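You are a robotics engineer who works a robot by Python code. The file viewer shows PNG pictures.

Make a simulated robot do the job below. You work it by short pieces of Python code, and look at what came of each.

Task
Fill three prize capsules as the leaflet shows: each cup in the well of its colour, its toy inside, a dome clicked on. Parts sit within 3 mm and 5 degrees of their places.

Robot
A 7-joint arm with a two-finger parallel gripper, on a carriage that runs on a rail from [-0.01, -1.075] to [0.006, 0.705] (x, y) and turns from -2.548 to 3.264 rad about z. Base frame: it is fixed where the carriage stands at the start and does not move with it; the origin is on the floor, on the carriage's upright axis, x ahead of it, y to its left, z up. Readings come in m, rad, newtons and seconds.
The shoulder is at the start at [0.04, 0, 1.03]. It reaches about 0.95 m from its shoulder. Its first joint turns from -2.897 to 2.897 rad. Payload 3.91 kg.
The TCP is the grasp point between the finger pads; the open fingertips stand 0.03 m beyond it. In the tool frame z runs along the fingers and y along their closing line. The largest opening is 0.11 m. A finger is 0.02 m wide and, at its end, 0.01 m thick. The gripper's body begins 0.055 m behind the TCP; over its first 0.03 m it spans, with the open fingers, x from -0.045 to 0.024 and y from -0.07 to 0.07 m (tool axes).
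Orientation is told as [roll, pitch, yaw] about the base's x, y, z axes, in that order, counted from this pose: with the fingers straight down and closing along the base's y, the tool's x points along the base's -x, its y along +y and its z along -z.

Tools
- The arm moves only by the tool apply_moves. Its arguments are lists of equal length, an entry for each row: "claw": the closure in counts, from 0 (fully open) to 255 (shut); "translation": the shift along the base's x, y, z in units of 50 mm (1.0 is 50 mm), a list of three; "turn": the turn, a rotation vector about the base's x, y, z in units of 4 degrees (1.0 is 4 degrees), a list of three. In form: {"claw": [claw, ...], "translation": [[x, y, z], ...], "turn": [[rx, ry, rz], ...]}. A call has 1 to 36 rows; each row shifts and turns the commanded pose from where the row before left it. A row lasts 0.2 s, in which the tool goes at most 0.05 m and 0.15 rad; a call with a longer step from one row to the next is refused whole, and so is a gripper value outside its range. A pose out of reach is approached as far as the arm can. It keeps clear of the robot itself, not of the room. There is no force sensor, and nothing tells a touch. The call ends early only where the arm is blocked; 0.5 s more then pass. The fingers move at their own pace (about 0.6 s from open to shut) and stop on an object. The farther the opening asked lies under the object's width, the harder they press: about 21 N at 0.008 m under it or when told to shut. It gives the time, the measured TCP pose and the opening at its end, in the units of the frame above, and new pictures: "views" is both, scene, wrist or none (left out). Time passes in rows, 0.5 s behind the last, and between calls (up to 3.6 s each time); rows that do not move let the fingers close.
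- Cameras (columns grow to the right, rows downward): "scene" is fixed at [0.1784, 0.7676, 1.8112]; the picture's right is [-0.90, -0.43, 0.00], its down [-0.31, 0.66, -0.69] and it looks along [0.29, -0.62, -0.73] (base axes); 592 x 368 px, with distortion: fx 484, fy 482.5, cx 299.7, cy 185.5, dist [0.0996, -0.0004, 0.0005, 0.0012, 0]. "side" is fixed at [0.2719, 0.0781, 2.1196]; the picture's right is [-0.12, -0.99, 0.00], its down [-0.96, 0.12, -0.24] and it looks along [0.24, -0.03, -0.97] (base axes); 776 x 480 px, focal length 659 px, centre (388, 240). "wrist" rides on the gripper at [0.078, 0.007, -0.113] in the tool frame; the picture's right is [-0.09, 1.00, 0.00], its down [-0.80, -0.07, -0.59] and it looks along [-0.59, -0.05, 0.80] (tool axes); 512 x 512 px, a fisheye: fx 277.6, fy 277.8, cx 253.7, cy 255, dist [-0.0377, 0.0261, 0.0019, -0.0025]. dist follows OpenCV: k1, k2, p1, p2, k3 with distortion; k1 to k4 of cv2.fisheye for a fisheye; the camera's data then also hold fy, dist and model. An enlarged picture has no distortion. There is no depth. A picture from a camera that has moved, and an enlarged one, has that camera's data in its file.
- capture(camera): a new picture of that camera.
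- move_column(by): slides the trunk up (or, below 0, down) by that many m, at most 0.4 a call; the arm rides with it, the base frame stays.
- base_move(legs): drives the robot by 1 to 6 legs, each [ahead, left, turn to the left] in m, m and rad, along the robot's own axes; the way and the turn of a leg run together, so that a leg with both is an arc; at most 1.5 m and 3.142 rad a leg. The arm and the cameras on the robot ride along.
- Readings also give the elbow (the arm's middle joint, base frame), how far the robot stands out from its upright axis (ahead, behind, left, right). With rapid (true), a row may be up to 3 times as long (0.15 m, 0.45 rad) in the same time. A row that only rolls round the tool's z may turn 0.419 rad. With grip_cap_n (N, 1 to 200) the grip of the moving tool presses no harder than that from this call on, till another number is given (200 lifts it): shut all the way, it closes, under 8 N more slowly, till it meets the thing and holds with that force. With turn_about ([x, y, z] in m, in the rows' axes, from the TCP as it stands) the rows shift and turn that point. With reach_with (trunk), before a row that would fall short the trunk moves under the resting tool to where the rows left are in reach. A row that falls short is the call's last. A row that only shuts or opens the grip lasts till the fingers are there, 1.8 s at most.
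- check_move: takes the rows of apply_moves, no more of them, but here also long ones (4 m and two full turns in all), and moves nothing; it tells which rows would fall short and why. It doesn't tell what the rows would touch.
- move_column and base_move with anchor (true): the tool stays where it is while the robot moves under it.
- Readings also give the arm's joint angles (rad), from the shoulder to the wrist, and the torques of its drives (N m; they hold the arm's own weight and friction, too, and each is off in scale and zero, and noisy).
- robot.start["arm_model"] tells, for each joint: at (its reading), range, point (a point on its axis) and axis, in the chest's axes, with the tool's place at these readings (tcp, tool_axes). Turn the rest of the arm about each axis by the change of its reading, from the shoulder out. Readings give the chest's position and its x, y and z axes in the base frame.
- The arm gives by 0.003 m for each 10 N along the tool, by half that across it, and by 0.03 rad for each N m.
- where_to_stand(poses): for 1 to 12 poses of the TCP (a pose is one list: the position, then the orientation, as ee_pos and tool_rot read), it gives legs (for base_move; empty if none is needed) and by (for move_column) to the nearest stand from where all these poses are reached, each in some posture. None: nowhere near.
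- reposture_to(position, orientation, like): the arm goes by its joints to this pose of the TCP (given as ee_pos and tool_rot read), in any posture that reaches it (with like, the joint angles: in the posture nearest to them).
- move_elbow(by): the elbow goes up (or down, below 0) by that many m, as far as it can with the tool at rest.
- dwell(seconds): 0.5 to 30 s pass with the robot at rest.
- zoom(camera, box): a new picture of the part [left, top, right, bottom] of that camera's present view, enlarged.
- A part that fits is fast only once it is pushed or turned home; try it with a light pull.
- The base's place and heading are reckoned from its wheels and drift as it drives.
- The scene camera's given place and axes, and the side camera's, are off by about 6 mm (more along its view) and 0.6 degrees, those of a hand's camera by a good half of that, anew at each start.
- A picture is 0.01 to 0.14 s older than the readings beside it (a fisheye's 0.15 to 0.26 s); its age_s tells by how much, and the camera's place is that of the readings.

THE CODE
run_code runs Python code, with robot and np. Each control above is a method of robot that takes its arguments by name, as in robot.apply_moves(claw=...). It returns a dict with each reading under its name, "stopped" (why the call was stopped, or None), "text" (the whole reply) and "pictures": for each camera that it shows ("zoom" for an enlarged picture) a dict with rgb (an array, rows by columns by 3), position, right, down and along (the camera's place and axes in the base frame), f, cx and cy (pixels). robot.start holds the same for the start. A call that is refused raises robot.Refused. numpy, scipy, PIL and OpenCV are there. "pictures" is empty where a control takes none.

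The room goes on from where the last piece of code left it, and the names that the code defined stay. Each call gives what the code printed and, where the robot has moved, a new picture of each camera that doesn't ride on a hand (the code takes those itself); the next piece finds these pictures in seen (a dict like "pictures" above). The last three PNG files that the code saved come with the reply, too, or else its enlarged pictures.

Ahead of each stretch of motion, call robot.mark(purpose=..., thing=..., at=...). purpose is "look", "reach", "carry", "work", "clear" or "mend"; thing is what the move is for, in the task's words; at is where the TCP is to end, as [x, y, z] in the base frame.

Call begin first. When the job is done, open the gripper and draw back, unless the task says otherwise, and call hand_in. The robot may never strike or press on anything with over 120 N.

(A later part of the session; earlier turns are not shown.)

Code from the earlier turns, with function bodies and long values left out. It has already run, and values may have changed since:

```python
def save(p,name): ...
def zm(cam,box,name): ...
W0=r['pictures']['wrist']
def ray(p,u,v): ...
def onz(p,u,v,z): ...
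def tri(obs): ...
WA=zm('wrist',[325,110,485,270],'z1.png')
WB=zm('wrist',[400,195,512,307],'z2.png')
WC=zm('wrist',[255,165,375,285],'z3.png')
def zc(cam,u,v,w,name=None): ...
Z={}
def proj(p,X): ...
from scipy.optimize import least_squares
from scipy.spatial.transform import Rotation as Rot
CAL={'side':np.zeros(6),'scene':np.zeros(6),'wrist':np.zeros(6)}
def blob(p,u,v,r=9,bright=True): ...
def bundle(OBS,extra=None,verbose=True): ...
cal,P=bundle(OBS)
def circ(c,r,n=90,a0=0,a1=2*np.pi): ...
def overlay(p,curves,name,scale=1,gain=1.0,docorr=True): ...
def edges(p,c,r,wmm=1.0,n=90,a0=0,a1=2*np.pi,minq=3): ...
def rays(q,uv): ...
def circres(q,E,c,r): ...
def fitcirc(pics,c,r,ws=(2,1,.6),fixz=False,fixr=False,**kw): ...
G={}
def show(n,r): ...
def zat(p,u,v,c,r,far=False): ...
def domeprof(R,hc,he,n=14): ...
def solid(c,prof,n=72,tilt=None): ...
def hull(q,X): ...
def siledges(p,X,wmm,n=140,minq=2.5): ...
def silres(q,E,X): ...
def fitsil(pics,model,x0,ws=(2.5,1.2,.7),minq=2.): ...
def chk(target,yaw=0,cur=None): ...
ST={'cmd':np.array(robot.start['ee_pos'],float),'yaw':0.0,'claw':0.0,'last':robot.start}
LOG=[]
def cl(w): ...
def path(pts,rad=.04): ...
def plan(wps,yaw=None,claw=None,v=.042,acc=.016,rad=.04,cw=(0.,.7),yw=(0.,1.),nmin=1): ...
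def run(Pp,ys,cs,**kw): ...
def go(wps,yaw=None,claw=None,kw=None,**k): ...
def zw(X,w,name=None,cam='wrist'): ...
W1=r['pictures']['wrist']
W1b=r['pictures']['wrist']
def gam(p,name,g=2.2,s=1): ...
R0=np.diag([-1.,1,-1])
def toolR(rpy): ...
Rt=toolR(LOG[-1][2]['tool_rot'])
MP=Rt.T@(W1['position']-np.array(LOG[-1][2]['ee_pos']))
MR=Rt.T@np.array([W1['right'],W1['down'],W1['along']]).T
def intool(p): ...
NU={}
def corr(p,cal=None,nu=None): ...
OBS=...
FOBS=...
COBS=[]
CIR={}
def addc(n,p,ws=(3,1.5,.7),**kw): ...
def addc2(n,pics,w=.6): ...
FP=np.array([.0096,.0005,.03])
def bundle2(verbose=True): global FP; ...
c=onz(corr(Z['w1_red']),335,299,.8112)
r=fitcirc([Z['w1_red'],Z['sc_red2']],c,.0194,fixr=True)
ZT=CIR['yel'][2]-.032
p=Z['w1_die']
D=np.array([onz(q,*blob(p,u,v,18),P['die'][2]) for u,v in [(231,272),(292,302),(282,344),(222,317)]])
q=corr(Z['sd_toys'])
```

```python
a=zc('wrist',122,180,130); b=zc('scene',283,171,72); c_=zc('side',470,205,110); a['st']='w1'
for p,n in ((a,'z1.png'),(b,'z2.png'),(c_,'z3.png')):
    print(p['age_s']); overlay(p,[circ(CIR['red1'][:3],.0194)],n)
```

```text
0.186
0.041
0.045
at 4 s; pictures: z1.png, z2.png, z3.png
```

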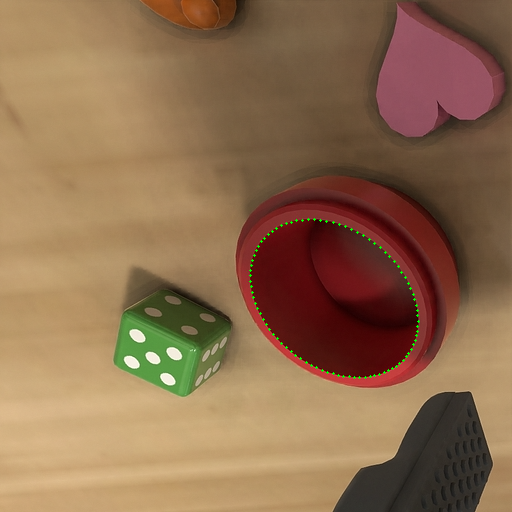

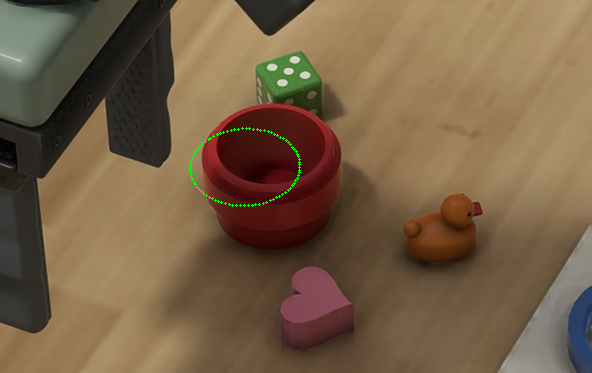

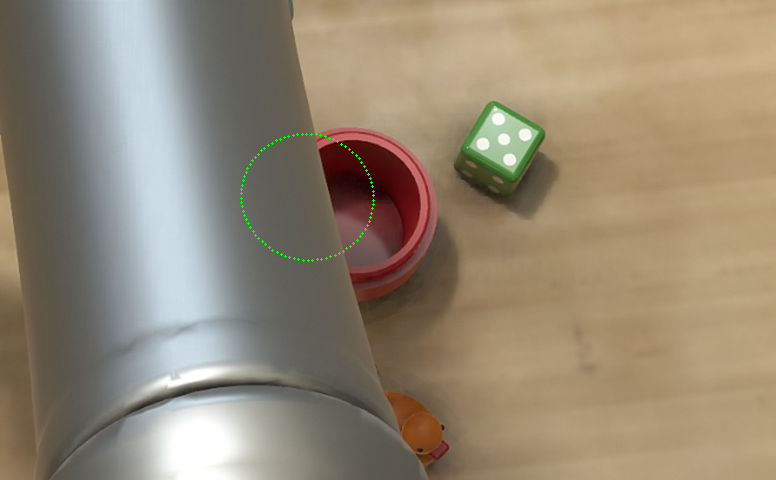

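```python
COBS[:]=[o for o in COBS if o[0]!='red1']; CIR.pop('red1')
r=robot.dwell(seconds=1.0); print(r['time'],r['ee_pos'],r['tool_rot'])
Z['w2_red']=zc('wrist',112,180,130,'z1.png'); Z['w2_red']['st']='w1'
Z['sc_red2']=zc('scene',283,171,72,'z2.png')
Z['sd_red2']=zc('side',470,205,110,'z3.png')
print(Z['w2_red']['position'],Z['w1_red']['position'])
```

```text
4.8 [0.6871, -0.0461, 0.8677] [-0.001, -0.001, 0.0]
[ 0.6091 -0.0403  0.9808] [ 0.6081 -0.0405  0.9796]
at 5 s; pictures: scene, side, z1.png, z2.png, z3.png
```

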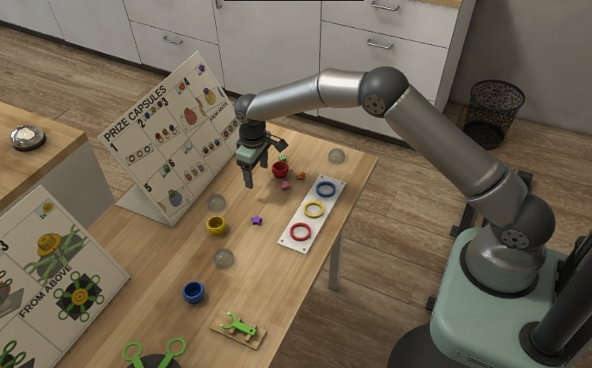

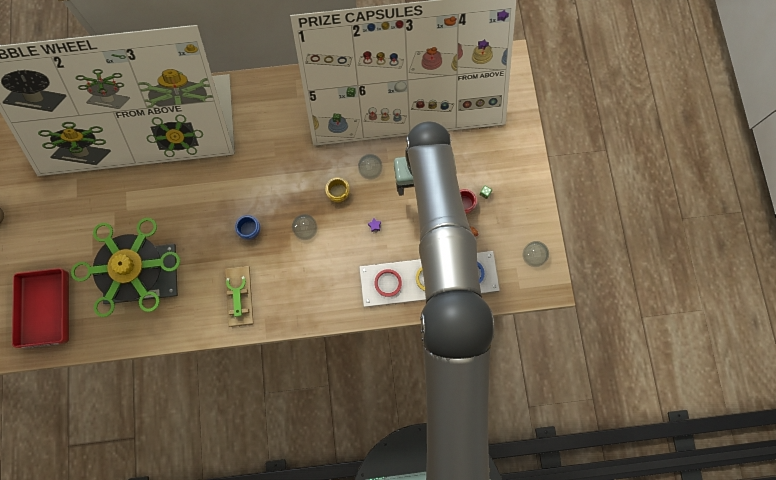

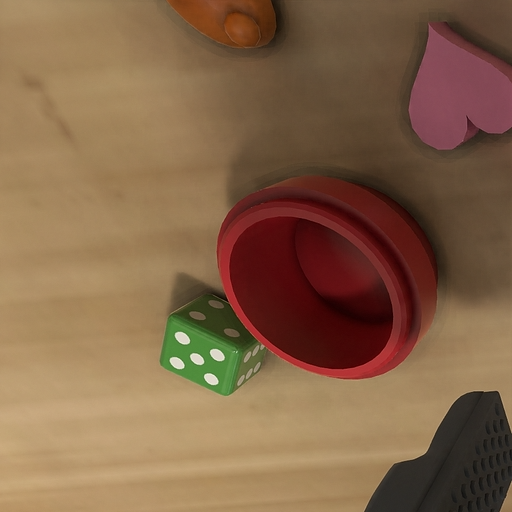

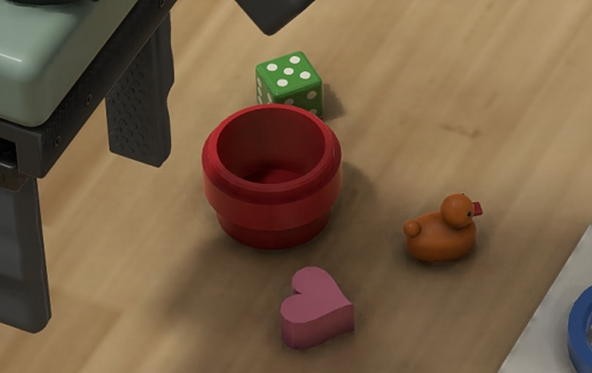

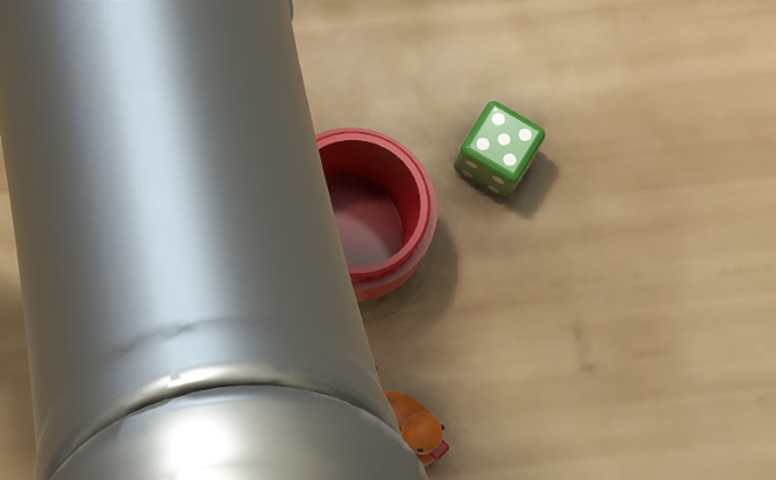

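```python
Z['w2_red']['st']='w2'
MP=np.array([.0783,.0067,-.1127])
Z['w2_star']=zc('wrist',383,111,70); Z['w2_star']['st']='w2'
Z['w2_yel']=zc('wrist',445,216,86); Z['w2_yel']['st']='w2'
c=onz(corr(Z['w2_red']),312,293,.8111); print(c)
r=fitcirc([Z['w2_red'],Z['sc_red2']],c,.0194,fixr=True); show('red1',r); CIR['red1']=r[0]
addc2('red1',[Z['w2_red'],Z['sc_red2']],w=1); addc2('yel',[Z['w2_yel']],w=1.5)
OBS.append(('die',Z['w2_red'],*blob(Z['w2_red'],197,359,10)))
bundle2(); ZT=CIR['yel'][2]-.032
print(np.abs(Z['w2_star']['rgb'].astype(int)-Z['w1_star']['rgb']).mean())
overlay(Z['w2_yel'],[circ(CIR['yel'][:3],.0194)],'z1.png')
def fingerpts(c,yaw,w,z):
    out=[]
    for s in (-1,1):
        for x in np.linspace(-.01,.01,8):
            for y in np.linspace(w/2,w/2+.012,5): out.append([x,s*y,0])
    return Rot.from_euler('z',yaw,degrees=True).apply(out)+[c[0],c[1],z]
overlay(Z['sd_toys'],[circ([*CIR['red1'][:2],ZT+.015],.025),fingerpts(CIR['red1'],-30,.07,ZT+.015)],'z2.png')
```

```text
[ 0.6606 -0.1352  0.8111]
red1 [ 0.6617 -0.1361  0.81    0.0194] 0.111 [87, 90]
s3 w0 [ 0.01 -0.39] | fing  [ 0.01 -0.99] | fing  [-0.12  0.51] | cost 33.57462965935283
{'side': array([ 0.0036, -0.0027,  0.0028,  0.0005,  0.    , -0.0003]), 'scene': array([ 0.0057, -0.0025,  0.0082, -0.003 ,  0.0007,  0.0044]), 'wrist': array([ 0.0068, -0.0006,  0.0051, -0.0059,  0.0037,  0.0062])}
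{'b1': array([0.5427, 0.0892, 0.7859]), 'b2': array([0.4786, 0.0897, 0.7859]), 'b3': array([ 0.541 , -0.171 ,  0.7859]), 'b4': array([ 0.4769, -0.1706,  0.7859]), 'die': array([ 0.678 , -0.1846,  0.798 ]), 's1': array([0.6504, 0.0572, 0.7916]), 's2': array([0.6405, 0.0427, 0.7916]), 's3': array([0.6236, 0.0476, 0.7917]), 's4': array([0.6232, 0.0651, 0.7917]), 's5': array([0.6397, 0.0711, 0.7917])}
{'blue': array([0.66  , 0.3185, 0.811 , 0.0194]), 'red0': array([ 0.6855, -0.0426,  0.811 ,  0.0194]), 'red1': array([ 0.6603, -0.1354,  0.811 ,  0.0194]), 'wb': array([ 0.5094, -0.1258,  0.7931,  0.0279]), 'wr': array([0.5105, 0.0444, 0.7931, 0.0279]), 'yel': array([0.7184, 0.1251, 0.811 , 0.0194])}
{'w0': array([-0.0002,  0.    ,  0.0001, -0.0006, -0.0006,  0.0009]), 'w1': array([ 0.0004,  0.0001,  0.0003,  0.0007, -0.0005, -0.0007]), 'w2': array([-0.0001, -0.    , -0.0004,  0.0003,  0.0005, -0.0003])}
[0.0098 0.0007 0.0299]
6.373541514078776
at 5 s; pictures: z1.png, z2.png
```

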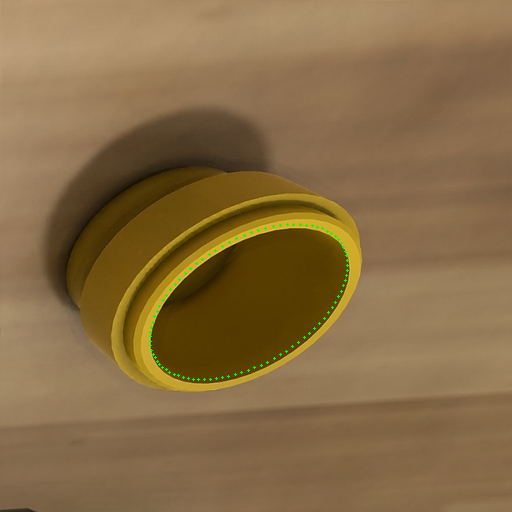

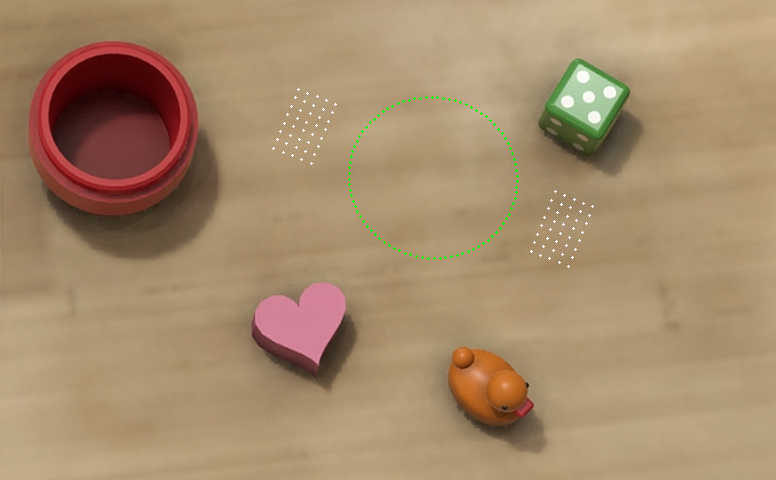

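```python
ST['cmd']=ST['cmd']+np.array([-.0003,.0005,-.0006])
c=CIR['red1']; ZG=ZT+.0425
robot.mark(purpose='reach',thing='red cup',at=[c[0],c[1],ZG])
r=go([[c[0],c[1],.864],[c[0],c[1],ZG]],yaw=-35,rad=.02,yw=(0,.7),acc=.012)
NS=[3]
def st():
    NS[0]+=1; return 'w%d'%NS[0]
def wz(u,v,w,name=None):
    p=zc('wrist',u,v,w,name); p['st']='w%d'%NS[0]; return p
def wzX(X,w,name=None):
    b=dict(robot.capture(camera='wrist')['pictures']['wrist']); b['cam']='wrist'; u,v=proj(corr(b),X)[0]
    u=np.clip(u,w/2,512-w/2); v=np.clip(v,w/2,512-w/2)
    return wz(u,v,w,name)
def tpose(p):
    # tool pose implied by a wrist picture's (uncorrected) pose
    R=np.array([p['right'],p['down'],p['along']]).T@MR.T
    return np.array(p['position'])-R@MP,R
def cupintool(p,z0=.0105,ws=(3,1.5,.7)):
    q=intool(p); 
    # flip to a z-up frame: x ahead, y left, z up from TCP
    for k in ('position','right','down','along'): q[k]=R0@q[k]
    r=fitcirc([q],np.array([0,0,-z0]),.0194,ws=ws,fixr=True); return r,q
st(); p=wz(245,215,190,'z1.png')
r,q=cupintool(p); show('cup in tool',r); overlay(q,[circ(r[0][:3],.0194)],'z1.png')
print(tpose(p)[0])
```

```text
rows 8 t 6.9 stopped None cmd [ 0.6603 -0.1354  0.8215] -35.0 ee [ 0.659  -0.1348  0.8219] err mm [-1.3  0.6  0.4] rot [  0.06  -0.06 -34.84] w 0.0759
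  tau [0.0, -24.71, -0.44, -7.04, -0.17, 0.06, -0.1] chest [-0.0006, 0.0001, 1.03]
cup in tool [-0.0003  0.0001 -0.009   0.0194] 0.048 [90]
[ 0.6597 -0.1358  0.8212]
at 7 s; pictures: scene, side, z1.png
```

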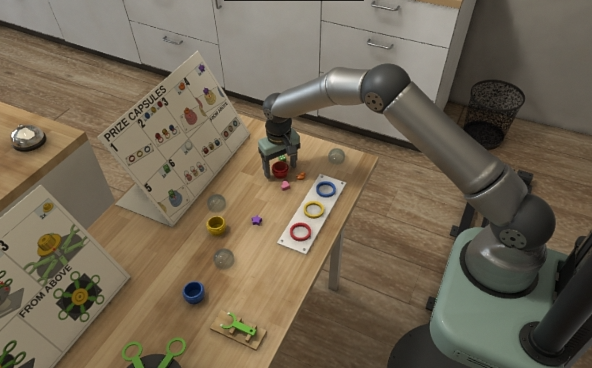

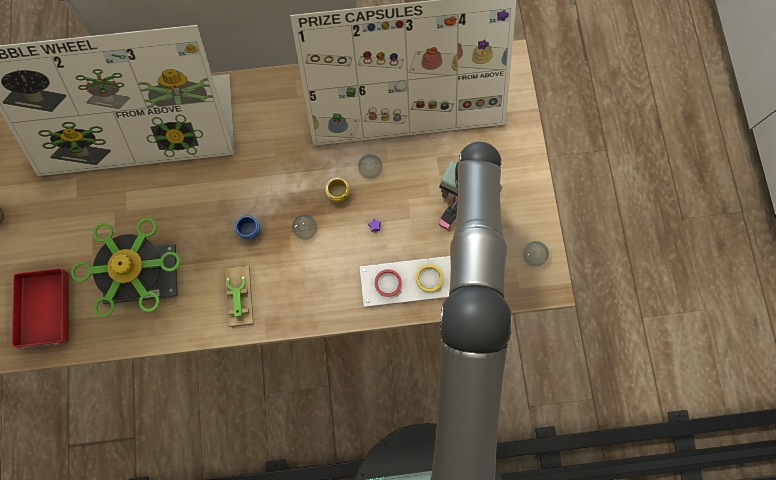

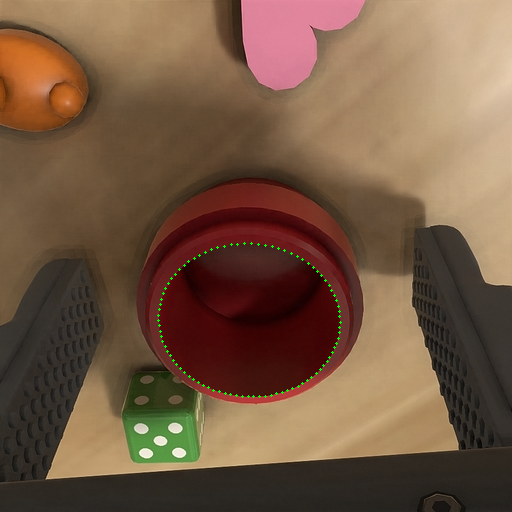

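```python
def grip(w,**kw):
    return run([ST['cmd']],[ST['yaw']],[cl(w)],**kw)
Z['w4_red']=p
r=grip(.040)
assert .045<r['gripper_width']<.053
w=CIR['wr']; ZP=.785
robot.mark(purpose='carry',thing='red cup',at=[w[0],w[1],ZP+.0425])
c=ST['cmd'].copy()
r=go([[c[0],c[1],.872],[w[0],w[1],.872],[w[0],w[1],.843]],rad=.035)
st(); p=wz(245,195,190,'z1.png')
r,q=cupintool(p); show('cup in tool',r); print(tpose(p)[0])
overlay(p,[circ(CIR['wr'][:3],.0279)],'z1.png',2)
Z['sc_h1']=zc('scene',300,226,60,'z2.png')
```

```text
rows 1 t 7.4 stopped None cmd [ 0.6603 -0.1354  0.8215] -35.0 ee [ 0.659  -0.1348  0.8219] err mm [-1.3  0.6  0.4] rot [  0.06  -0.06 -34.84] w 0.0483
  tau [-0.28, -24.61, -0.11, -6.67, -0.2, -0.01, -0.15] chest [-0.0006, 0.0001, 1.03]
rows 10 t 9.9 stopped None cmd [0.5105 0.0444 0.843 ] -35.0 ee [0.5097 0.0437 0.8438] err mm [-0.8 -0.7  0.8] rot [  0.06  -0.17 -34.84] w 0.0483
  tau [-0.09, -17.66, -0.05, -5.61, -0.12, 0.1, -0.16] chest [-0.0007, 0.0001, 1.03]
cup in tool [ 0.0002 -0.     -0.0084  0.0194] 0.039 [88]
[0.5102 0.0444 0.844 ]
at 10 s; pictures: scene, side, z1.png, z2.png
```

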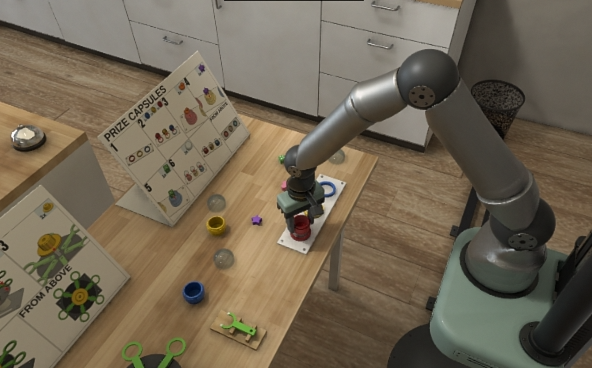

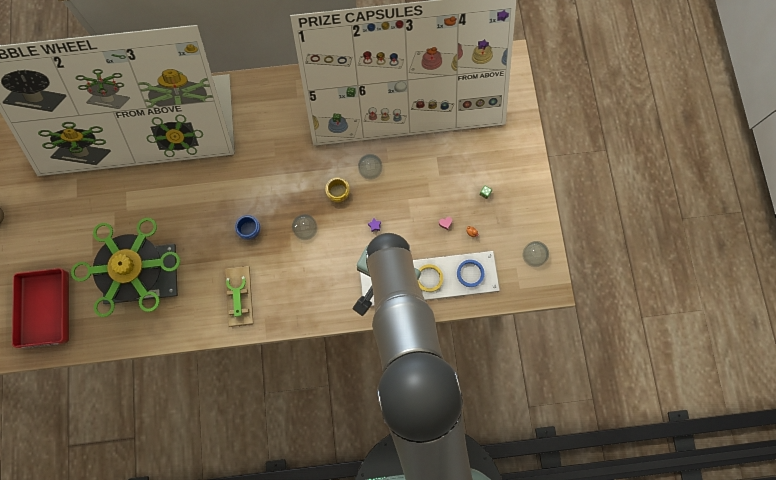

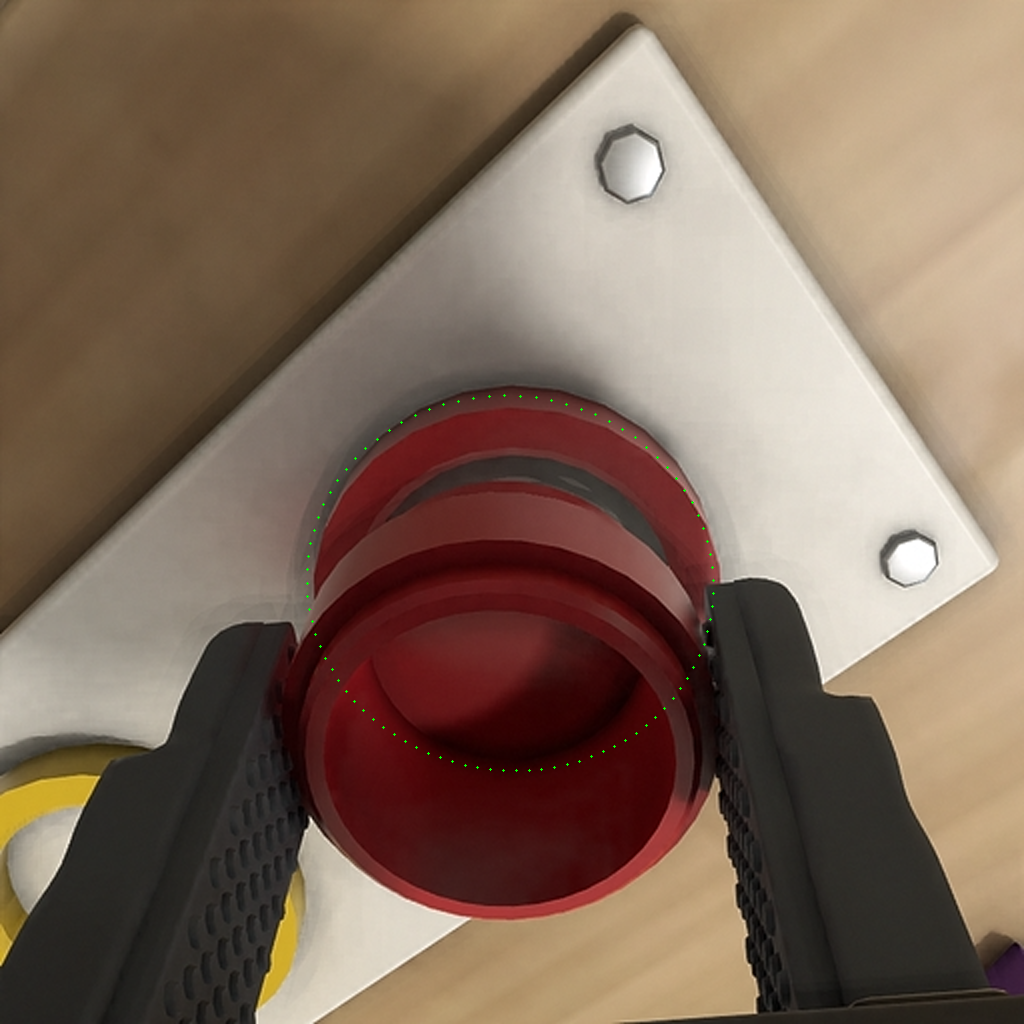

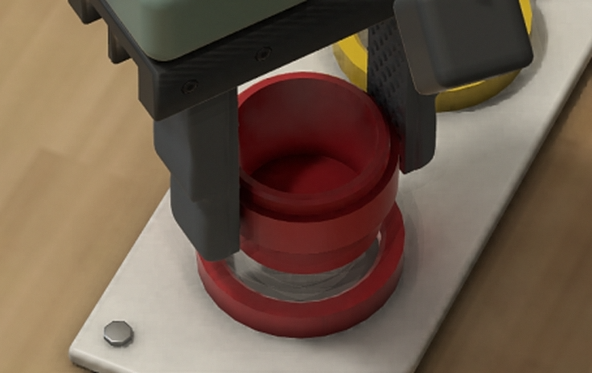

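```python
r=robot.dwell(seconds=.5); print(r['ee_pos'],r['tool_rot'])
st(); p=wz(245,195,190); Z['w6']=p; print(tpose(p)[0])
r,q=cupintool(p); show('cup in tool',r)
overlay(p,[circ(CIR['wr'][:3],.0279),np.array([P['b1'],P['b2']])],'z1.png',2)
Z['sc_h1']=zc('scene',300,226,60)
r2=fitcirc([p,Z['sc_h1']],np.array([.5105,.0444,.834]),.0194,fixr=True,ws=(1.5,1,.6)); show('cup both',r2)
overlay(Z['sc_h1'],[circ(CIR['wr'][:3],.0279),circ(r2[0][:3],.0194)],'z2.png',2,1.5)
```

```text
[0.5098, 0.0437, 0.8438] [0.001, -0.003, -0.608]
[0.5103 0.0443 0.8439]
cup in tool [ 0.0001 -0.     -0.0084  0.0194] 0.035 [88]
cup both [0.5103 0.0443 0.8357 0.0194] 0.062 [88, 46]
at 10 s; pictures: scene, side, z1.png, z2.png
```

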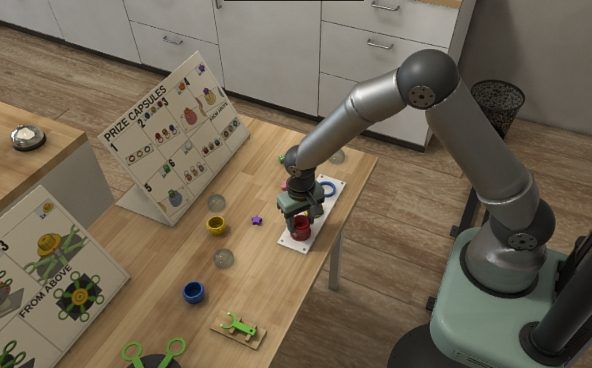

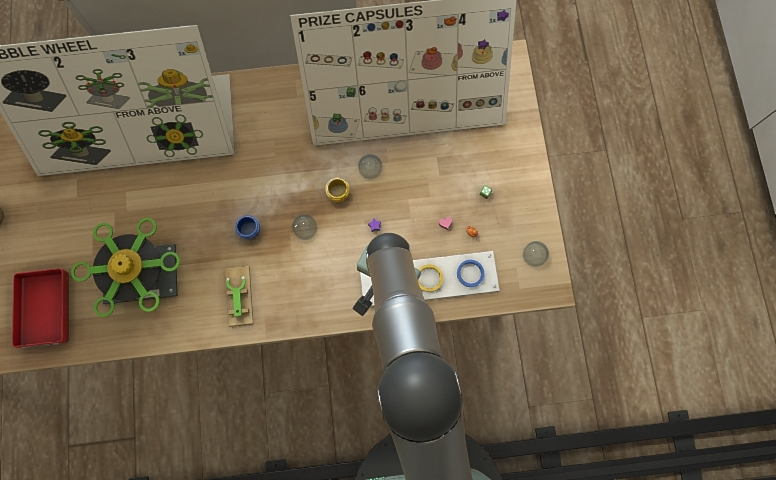

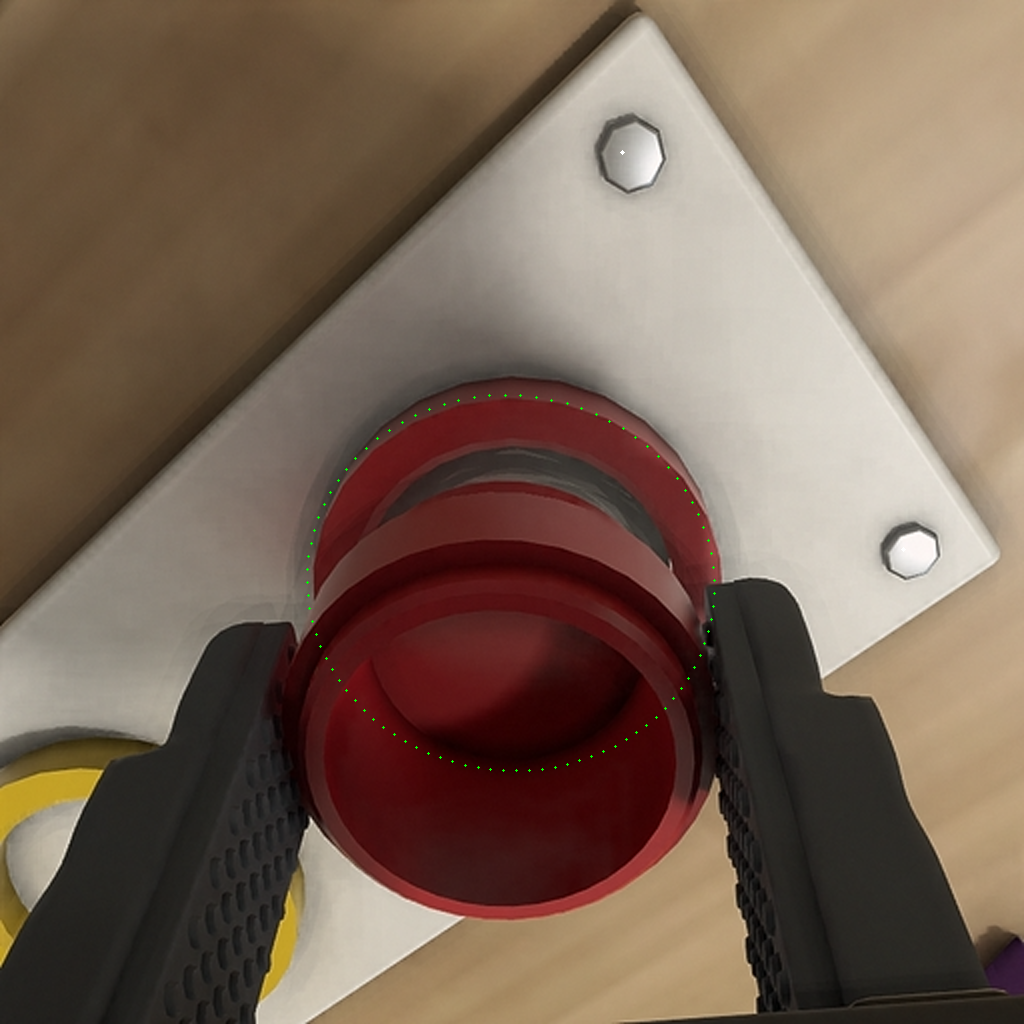

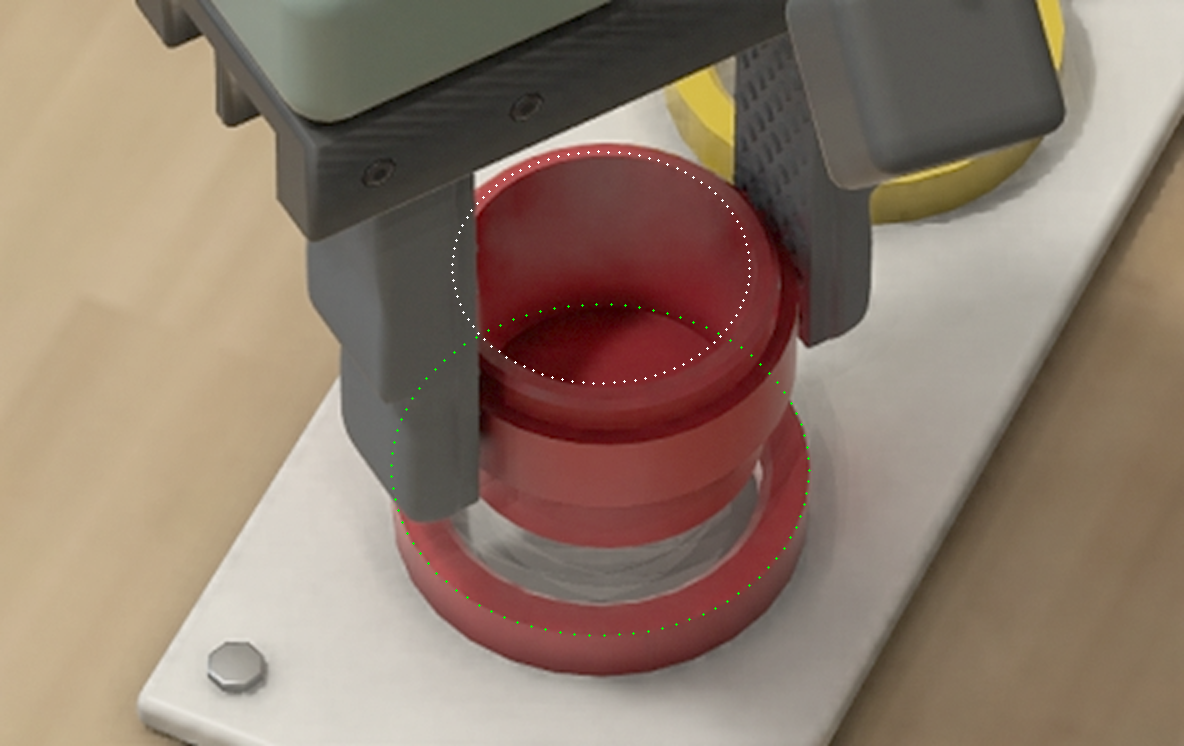

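```python
def hold(Pp,ys,cs,n=1):
    return np.vstack([Pp]+[Pp[-1:]]*n),np.r_[ys,[ys[-1]]*n],np.r_[cs,[cs[-1]]*n]
def goh(wps,yaw=None,claw=None,kw=None,n=1,**k): return run(*hold(*plan(wps,yaw,claw,**k),n),**(kw or {}))
c=ST['cmd']+[.0003,.0004,0]
r=goh([[c[0],c[1],.837],[c[0],c[1],.8233]],v=.006,acc=.005,rad=.002)
st(); p=wz(245,195,190); print(tpose(p)[0])
r,q=cupintool(p,.0085); show('cup in tool',r)
s=zc('scene',300,226,60)
r2=fitcirc([p,s],np.array([.5105,.0444,.817]),.0194,fixr=True,ws=(1.5,1,.6)); show('cup both',r2)
overlay(s,[circ(CIR['wr'][:3],.0279),circ(r2[0][:3],.0194)],'z2.png',1,1.5)
overlay(p,[circ(CIR['wr'][:3],.0279),np.array([P['b1'],P['b2']])],'z1.png',1)
```

```text
rows 6 t 11.6 stopped None cmd [0.5108 0.0448 0.8233] -35.0 ee [0.5095 0.0453 0.8267] err mm [-1.3  0.5  3.4] rot [  0.06  -0.17 -34.84] w 0.0483
  tau [-0.06, -15.0, -0.22, -3.73, -0.24, -0.17, -0.17] chest [-0.001, 0.0001, 1.0302]
[0.5097 0.0452 0.826 ]
cup in tool [ 0.0001 -0.     -0.0082  0.0194] 0.028 [88]
cup both [0.5093 0.0454 0.8188 0.0194] 0.116 [87, 74]
at 12 s; pictures: scene, side, z2.png, z1.png
```

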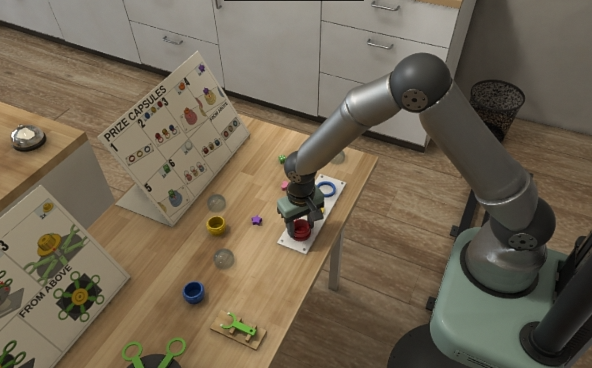

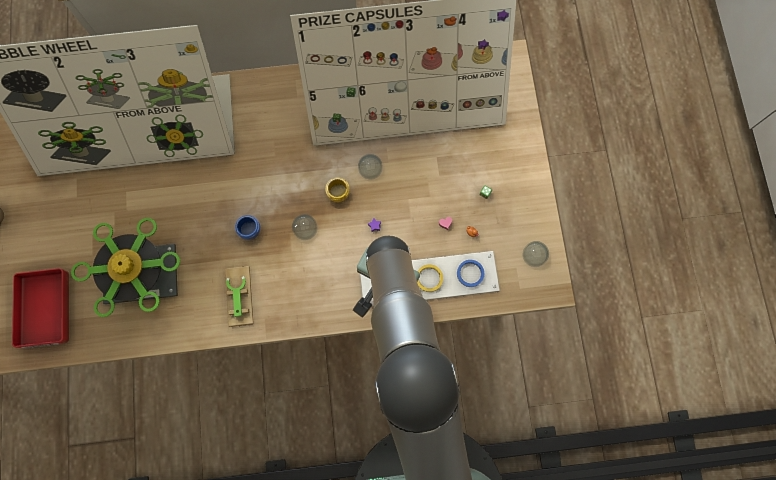

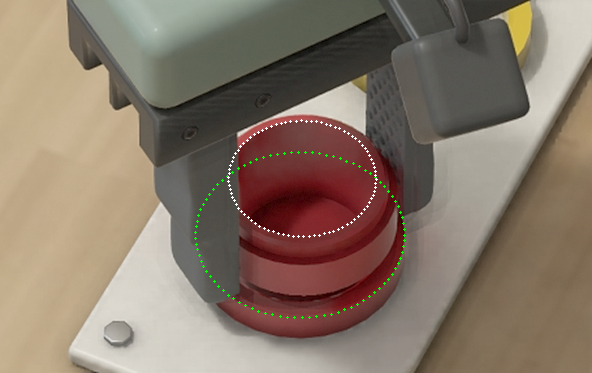

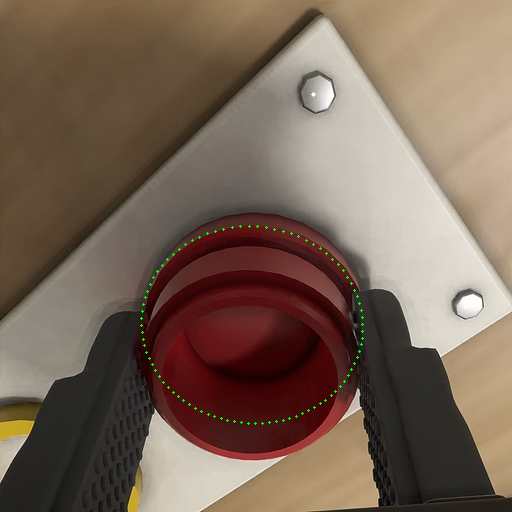

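```python
robot.mark(purpose='clear',thing='red cup',at=[ST['cmd'][0],ST['cmd'][1],.875])
c=ST['cmd'].copy(); c[2]=.8255
r=run([c,c],[-35,-35],[cl(.072)]*2)
y=CIR['yel']
robot.mark(purpose='reach',thing='yellow cup',at=[y[0],y[1],ZG])
r=goh([[c[0],c[1],.88],[y[0],y[1],.88],[y[0],y[1],.8215]],rad=.03)
st(); p=wz(245,215,190); Z['w_yg']=p
r,q=cupintool(p,.009); show('cup in tool',r); overlay(q,[circ(r[0][:3],.0194)],'z1.png')
print(tpose(p)[0])
Z['sc_redin']=zc('scene',300,226,60,'z2.png')
r=fitcirc([Z['sc_redin']],np.array([.5105,.0444,.817]),.0194,fixr=True,fixz=True,ws=(1.5,1,.6)); show('red in well',r)
```

```text
rows 2 t 12.1 stopped None cmd [0.5108 0.0448 0.8255] -35.0 ee [0.5088 0.0446 0.8257] err mm [-2.  -0.2  0.2] rot [  0.06  -0.06 -34.84] w 0.0723
  tau [-0.07, -18.62, -0.21, -5.32, -0.18, -0.03, -0.16] chest [-0.0007, 0.0001, 1.0298]
rows 12 t 14.7 stopped None cmd [0.7184 0.1251 0.8215] -35.0 ee [0.717  0.1265 0.8211] err mm [-1.4  1.4 -0.4] rot [  0.06  -0.17 -34.84] w 0.0723
  tau [-0.03, -27.24, -0.58, -7.27, -0.21, -0.1, -0.18] chest [-0.0006, 0.0001, 1.03]
cup in tool [ 0.0023 -0.0008 -0.0106  0.0194] 0.044 [90]
[0.7177 0.1265 0.8219]
red in well [0.5097 0.0441 0.817  0.0194] 0.069 [90]
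at 15 s; pictures: scene, side, z1.png, z2.png
```

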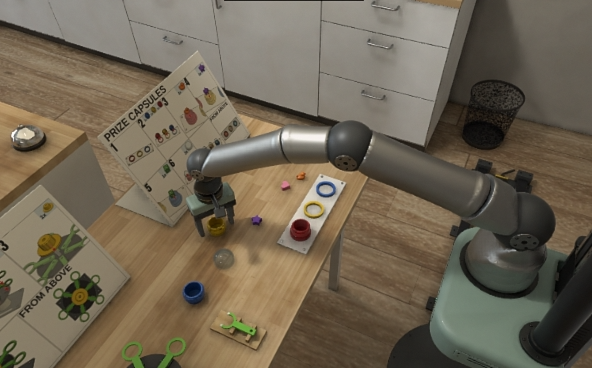

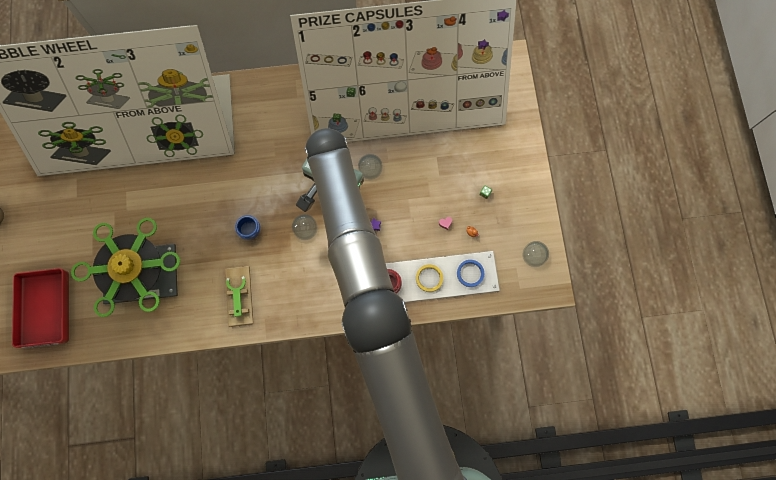

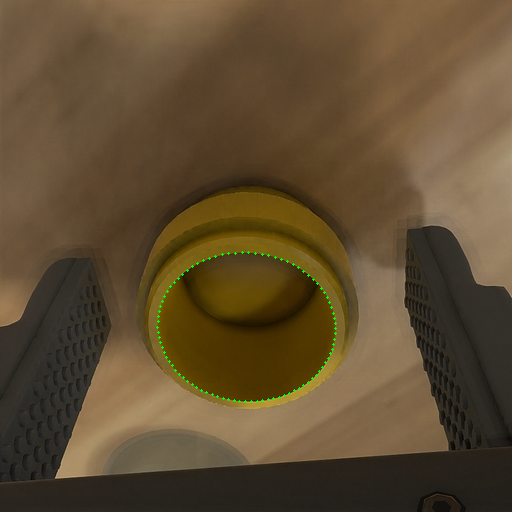

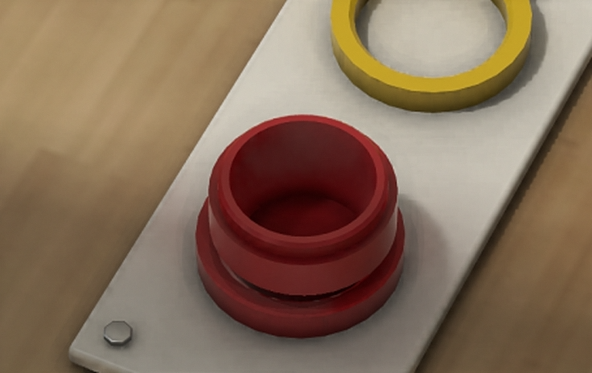

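```python
ST['cmd']=ST['cmd']+np.array([-.001,.001,0])
c=ST['cmd']+[.0011,-.0014,0]
r=run([c,c,c],[-35]*3,[cl(.072),cl(.040),cl(.040)])
assert .045<r['gripper_width']<.053
CIR['wy']=(CIR['wr']+CIR['wb'])/2; w=CIR['wy']
robot.mark(purpose='carry',thing='yellow cup',at=[w[0],w[1],ZP+.0415])
r=goh([[c[0],c[1],.878],[w[0],w[1],.878],[w[0],w[1],.843]],rad=.03,n=2)
def hovercheck(wn,uv):
    st(); p=wz(245,195,190); Z['hov%d'%NS[0]]=p; print('tool',tpose(p)[0])
    r,q=cupintool(p,.009); show('cup in tool',r)
    s=zc('scene',*uv,60); w=CIR[wn]
    r2=fitcirc([p,s],np.array([w[0],w[1],tpose(p)[0][2]-.009]),.0194,fixr=True,ws=(2.5,1,.6)); show('cup both',r2)
    r3=fitcirc([p],w[:3],w[3],fixr=True,fixz=True,ws=(1.2,.8,.6),a0=np.radians(ST['yaw']+100),a1=np.radians(ST['yaw']+260)); show('well in wrist',r3)
    r4=fitcirc([p],r2[0][:3],.0194,fixr=True,fixz=True,ws=(1.2,.8,.6)); show('cup in wrist',r4)
    r5=fitcirc([s],r2[0][:3],.0194,fixr=True,fixz=True,ws=(1.2,.8,.6)); show('cup in scene',r5)
    print('shift wrist',(r3[0]-r4[0])[:2]*1000,'shift scene',(w-r5[0])[:2]*1000)
    overlay(p,[circ(r3[0][:3],.0279),circ(r4[0][:3],.0194)],'z1.png',2)
    overlay(s,[circ(w[:3],.0279),circ(r5[0][:3],.0194)],'z2.png',1,1.5)
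    return r2[0]
h=hovercheck('wy',(314,204))
```

```text
rows 3 t 15.6 stopped None cmd [0.7185 0.1247 0.8215] -35.0 ee [0.7174 0.1245 0.8215] err mm [-1.1 -0.2  0. ] rot [  0.17  -0.17 -34.84] w 0.0488
  tau [-0.04, -26.85, -0.33, -7.51, -0.2, 0.0, -0.13] chest [-0.0006, 0.0001, 1.03]
rows 13 t 18.5 stopped None cmd [ 0.5099 -0.0407  0.843 ] -35.0 ee [ 0.5109 -0.0425  0.842 ] err mm [ 1.  -1.8 -1. ] rot [ -0.11   0.11 -34.78] w 0.0488
  tau [0.27, -17.52, -0.25, -5.57, -0.14, 0.04, -0.14] chest [-0.0007, 0.0001, 1.03]
tool [ 0.5097 -0.0422  0.8434]
cup in tool [ 0.0004 -0.     -0.0096  0.0194] 0.047 [90]
cup both [ 0.51   -0.0425  0.8337  0.0194] 0.074 [90, 71]
well in wrist [ 0.5098 -0.0403  0.7931  0.0279] 0.071 [90]
cup in wrist [ 0.51   -0.0425  0.8337  0.0194] 0.048 [90]
cup in scene [ 0.5101 -0.0425  0.8337  0.0194] 0.085 [72]
shift wrist [-0.2096  2.1451] shift scene [-0.2108  1.7898]
at 19 s; pictures: scene, side, z1.png, z2.png
```

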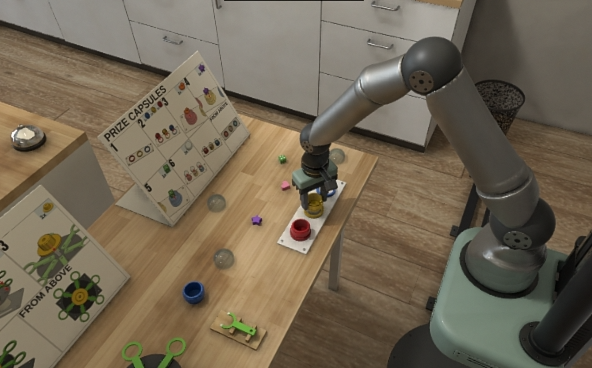

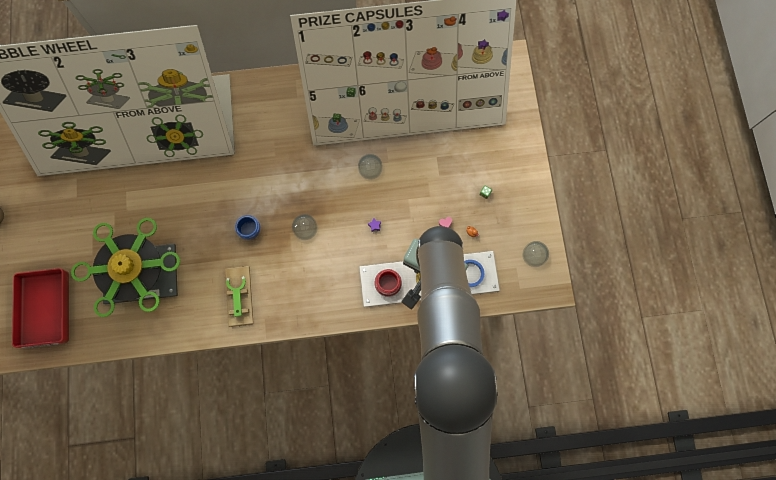

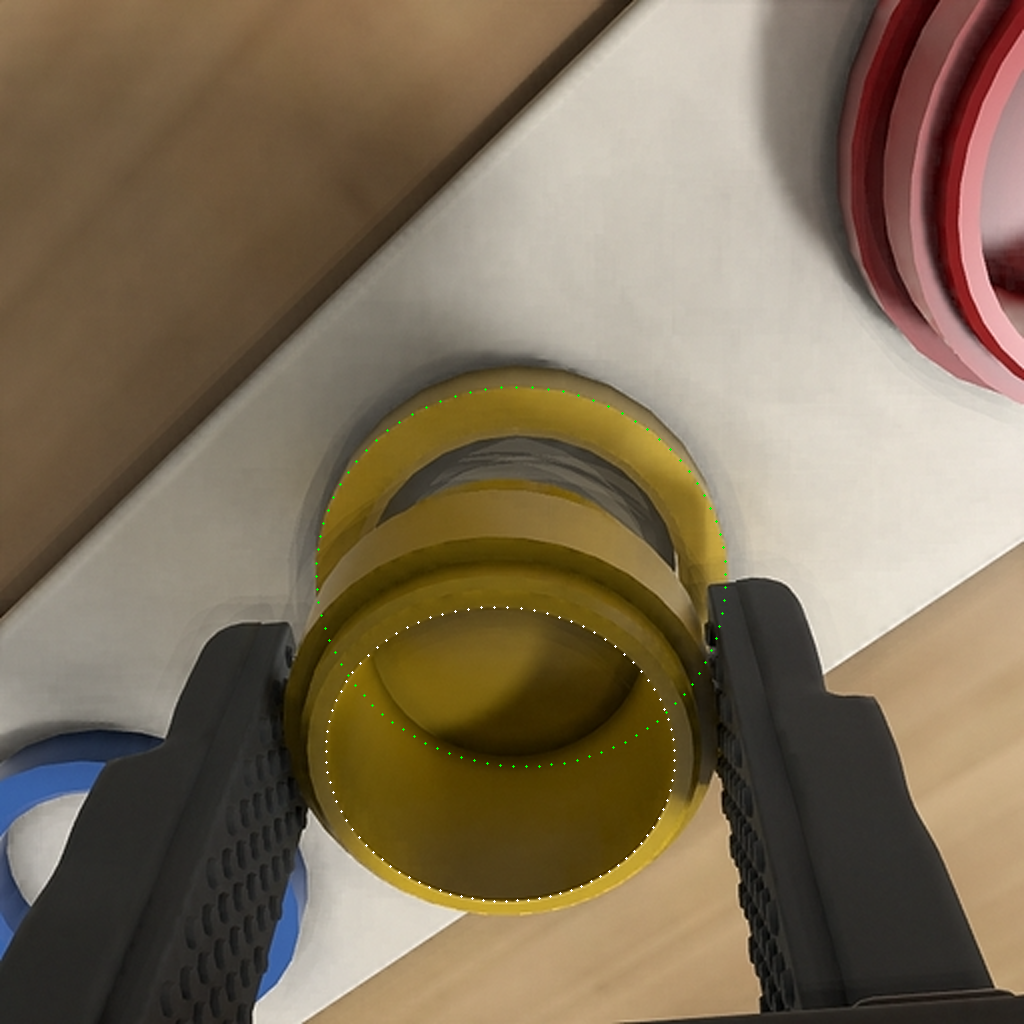

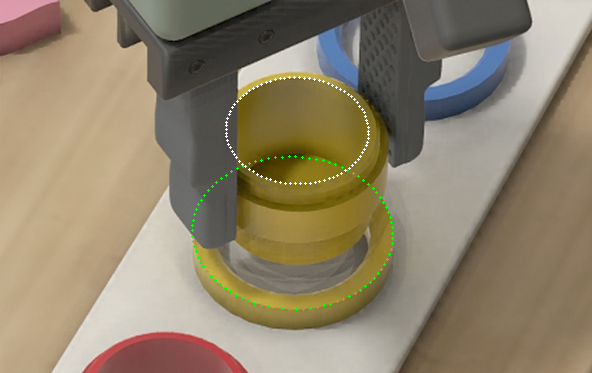

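```python
c=ST['cmd']+[-.0002,.0018,0]
r=goh([[c[0],c[1],.839],[c[0],c[1],.8248]],v=.006,acc=.005,rad=.002)
def seatcheck(wn,uv):
    st(); p=wz(245,195,190); print(tpose(p)[0]); w=CIR[wn]
    r,q=cupintool(p,.009); show('cup in tool',r)
    s=zc('scene',*uv,60)
    r2=fitcirc([p,s],np.array([w[0],w[1],.817]),.0194,fixr=True,ws=(1.5,1,.6)); show('cup both',r2)
    overlay(s,[circ(w[:3],.0279),circ(r2[0][:3],.0194)],'z2.png',1,1.5)
seatcheck('wy',(314,204))
```

```text
rows 6 t 19.8 stopped None cmd [ 0.5097 -0.0389  0.8248] -35.0 ee [ 0.5108 -0.0406  0.8281] err mm [ 1.1 -1.7  3.3] rot [ -0.06   0.11 -34.78] w 0.0488
  tau [0.8, -14.39, -0.95, -4.88, -0.3, -0.57, -0.16] chest [-0.0007, 0.0001, 1.0297]
[ 0.51   -0.0411  0.827 ]
cup in tool [ 0.0003 -0.0001 -0.0095  0.0194] 0.043 [90]
cup both [ 0.5104 -0.0415  0.8173  0.0194] 0.099 [90, 62]
at 20 s; pictures: scene, side, z2.png
```

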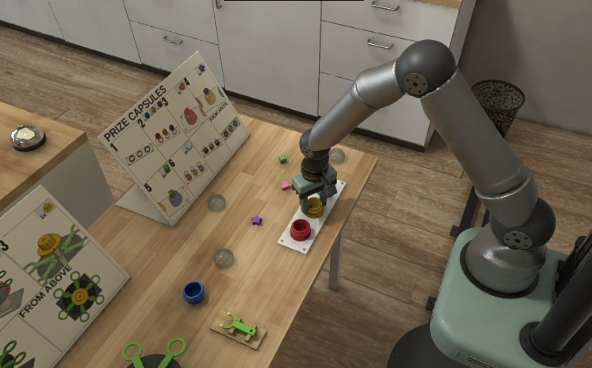

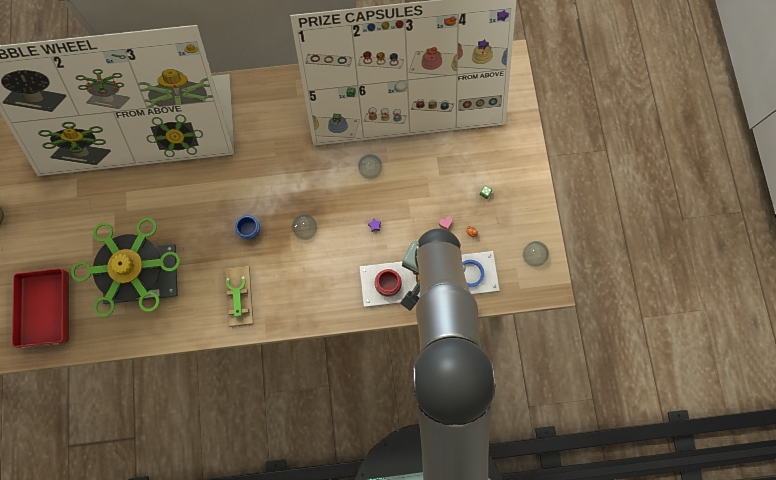

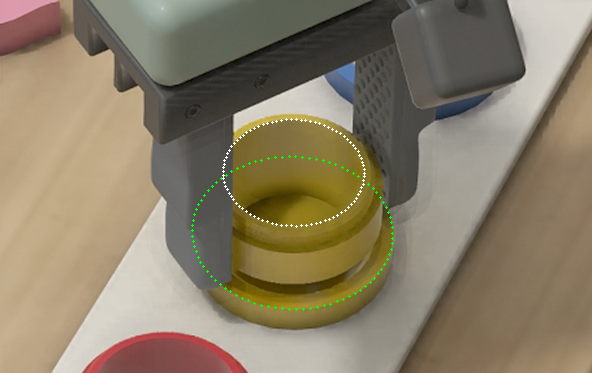

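```python
robot.mark(purpose='clear',thing='yellow cup',at=[ST['cmd'][0],ST['cmd'][1],.885])
c=ST['cmd'].copy(); c[2]=.827
r=run([c,c],[-35,-35],[cl(.070)]*2)
y=CIR['blue']
robot.mark(purpose='reach',thing='blue cup',at=[y[0],y[1],ZG])
r=goh([[c[0],c[1],.885],[y[0],y[1],.885],[y[0],y[1],.8215]],rad=.03,n=2)
st(); p=wz(245,215,190); Z['w_bg']=p
r,q=cupintool(p,.0095); show('cup in tool',r); overlay(q,[circ(r[0][:3],.0194)],'z1.png')
print(tpose(p)[0])
Z['sc_yelin']=zc('scene',308,216,80,'z2.png')
r=fitcirc([Z['sc_yelin']],np.array([*CIR['wy'][:2],.817]),.0194,fixr=True,fixz=True,ws=(1.5,1,.6)); show('yel in well',r)
```

```text
rows 2 t 20.3 stopped None cmd [ 0.5097 -0.0389  0.827 ] -35.0 ee [ 0.5106 -0.0408  0.8263] err mm [ 0.9 -1.9 -0.7] rot [ -0.06   0.11 -34.78] w 0.07
  tau [-0.52, -18.17, -0.5, -5.38, -0.3, 0.02, -0.06] chest [-0.0002, 0.0, 1.0293]
rows 17 t 23.9 stopped None cmd [0.66   0.3185 0.8215] -35.0 ee [0.6606 0.3183 0.8229] err mm [ 0.6 -0.2  1.4] rot [ -0.06   0.11 -34.78] w 0.07
  tau [-0.19, -27.44, -0.72, -7.05, -0.18, -0.05, -0.13] chest [-0.0003, -0.0001, 1.0295]
cup in tool [ 0.0006  0.0002 -0.0095  0.0194] 0.052 [90]
[0.6594 0.3188 0.8226]
yel in well [ 0.5099 -0.0407  0.817   0.0194] 0.0 [0]
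at 24 s; pictures: scene, side, z1.png, z2.png
```

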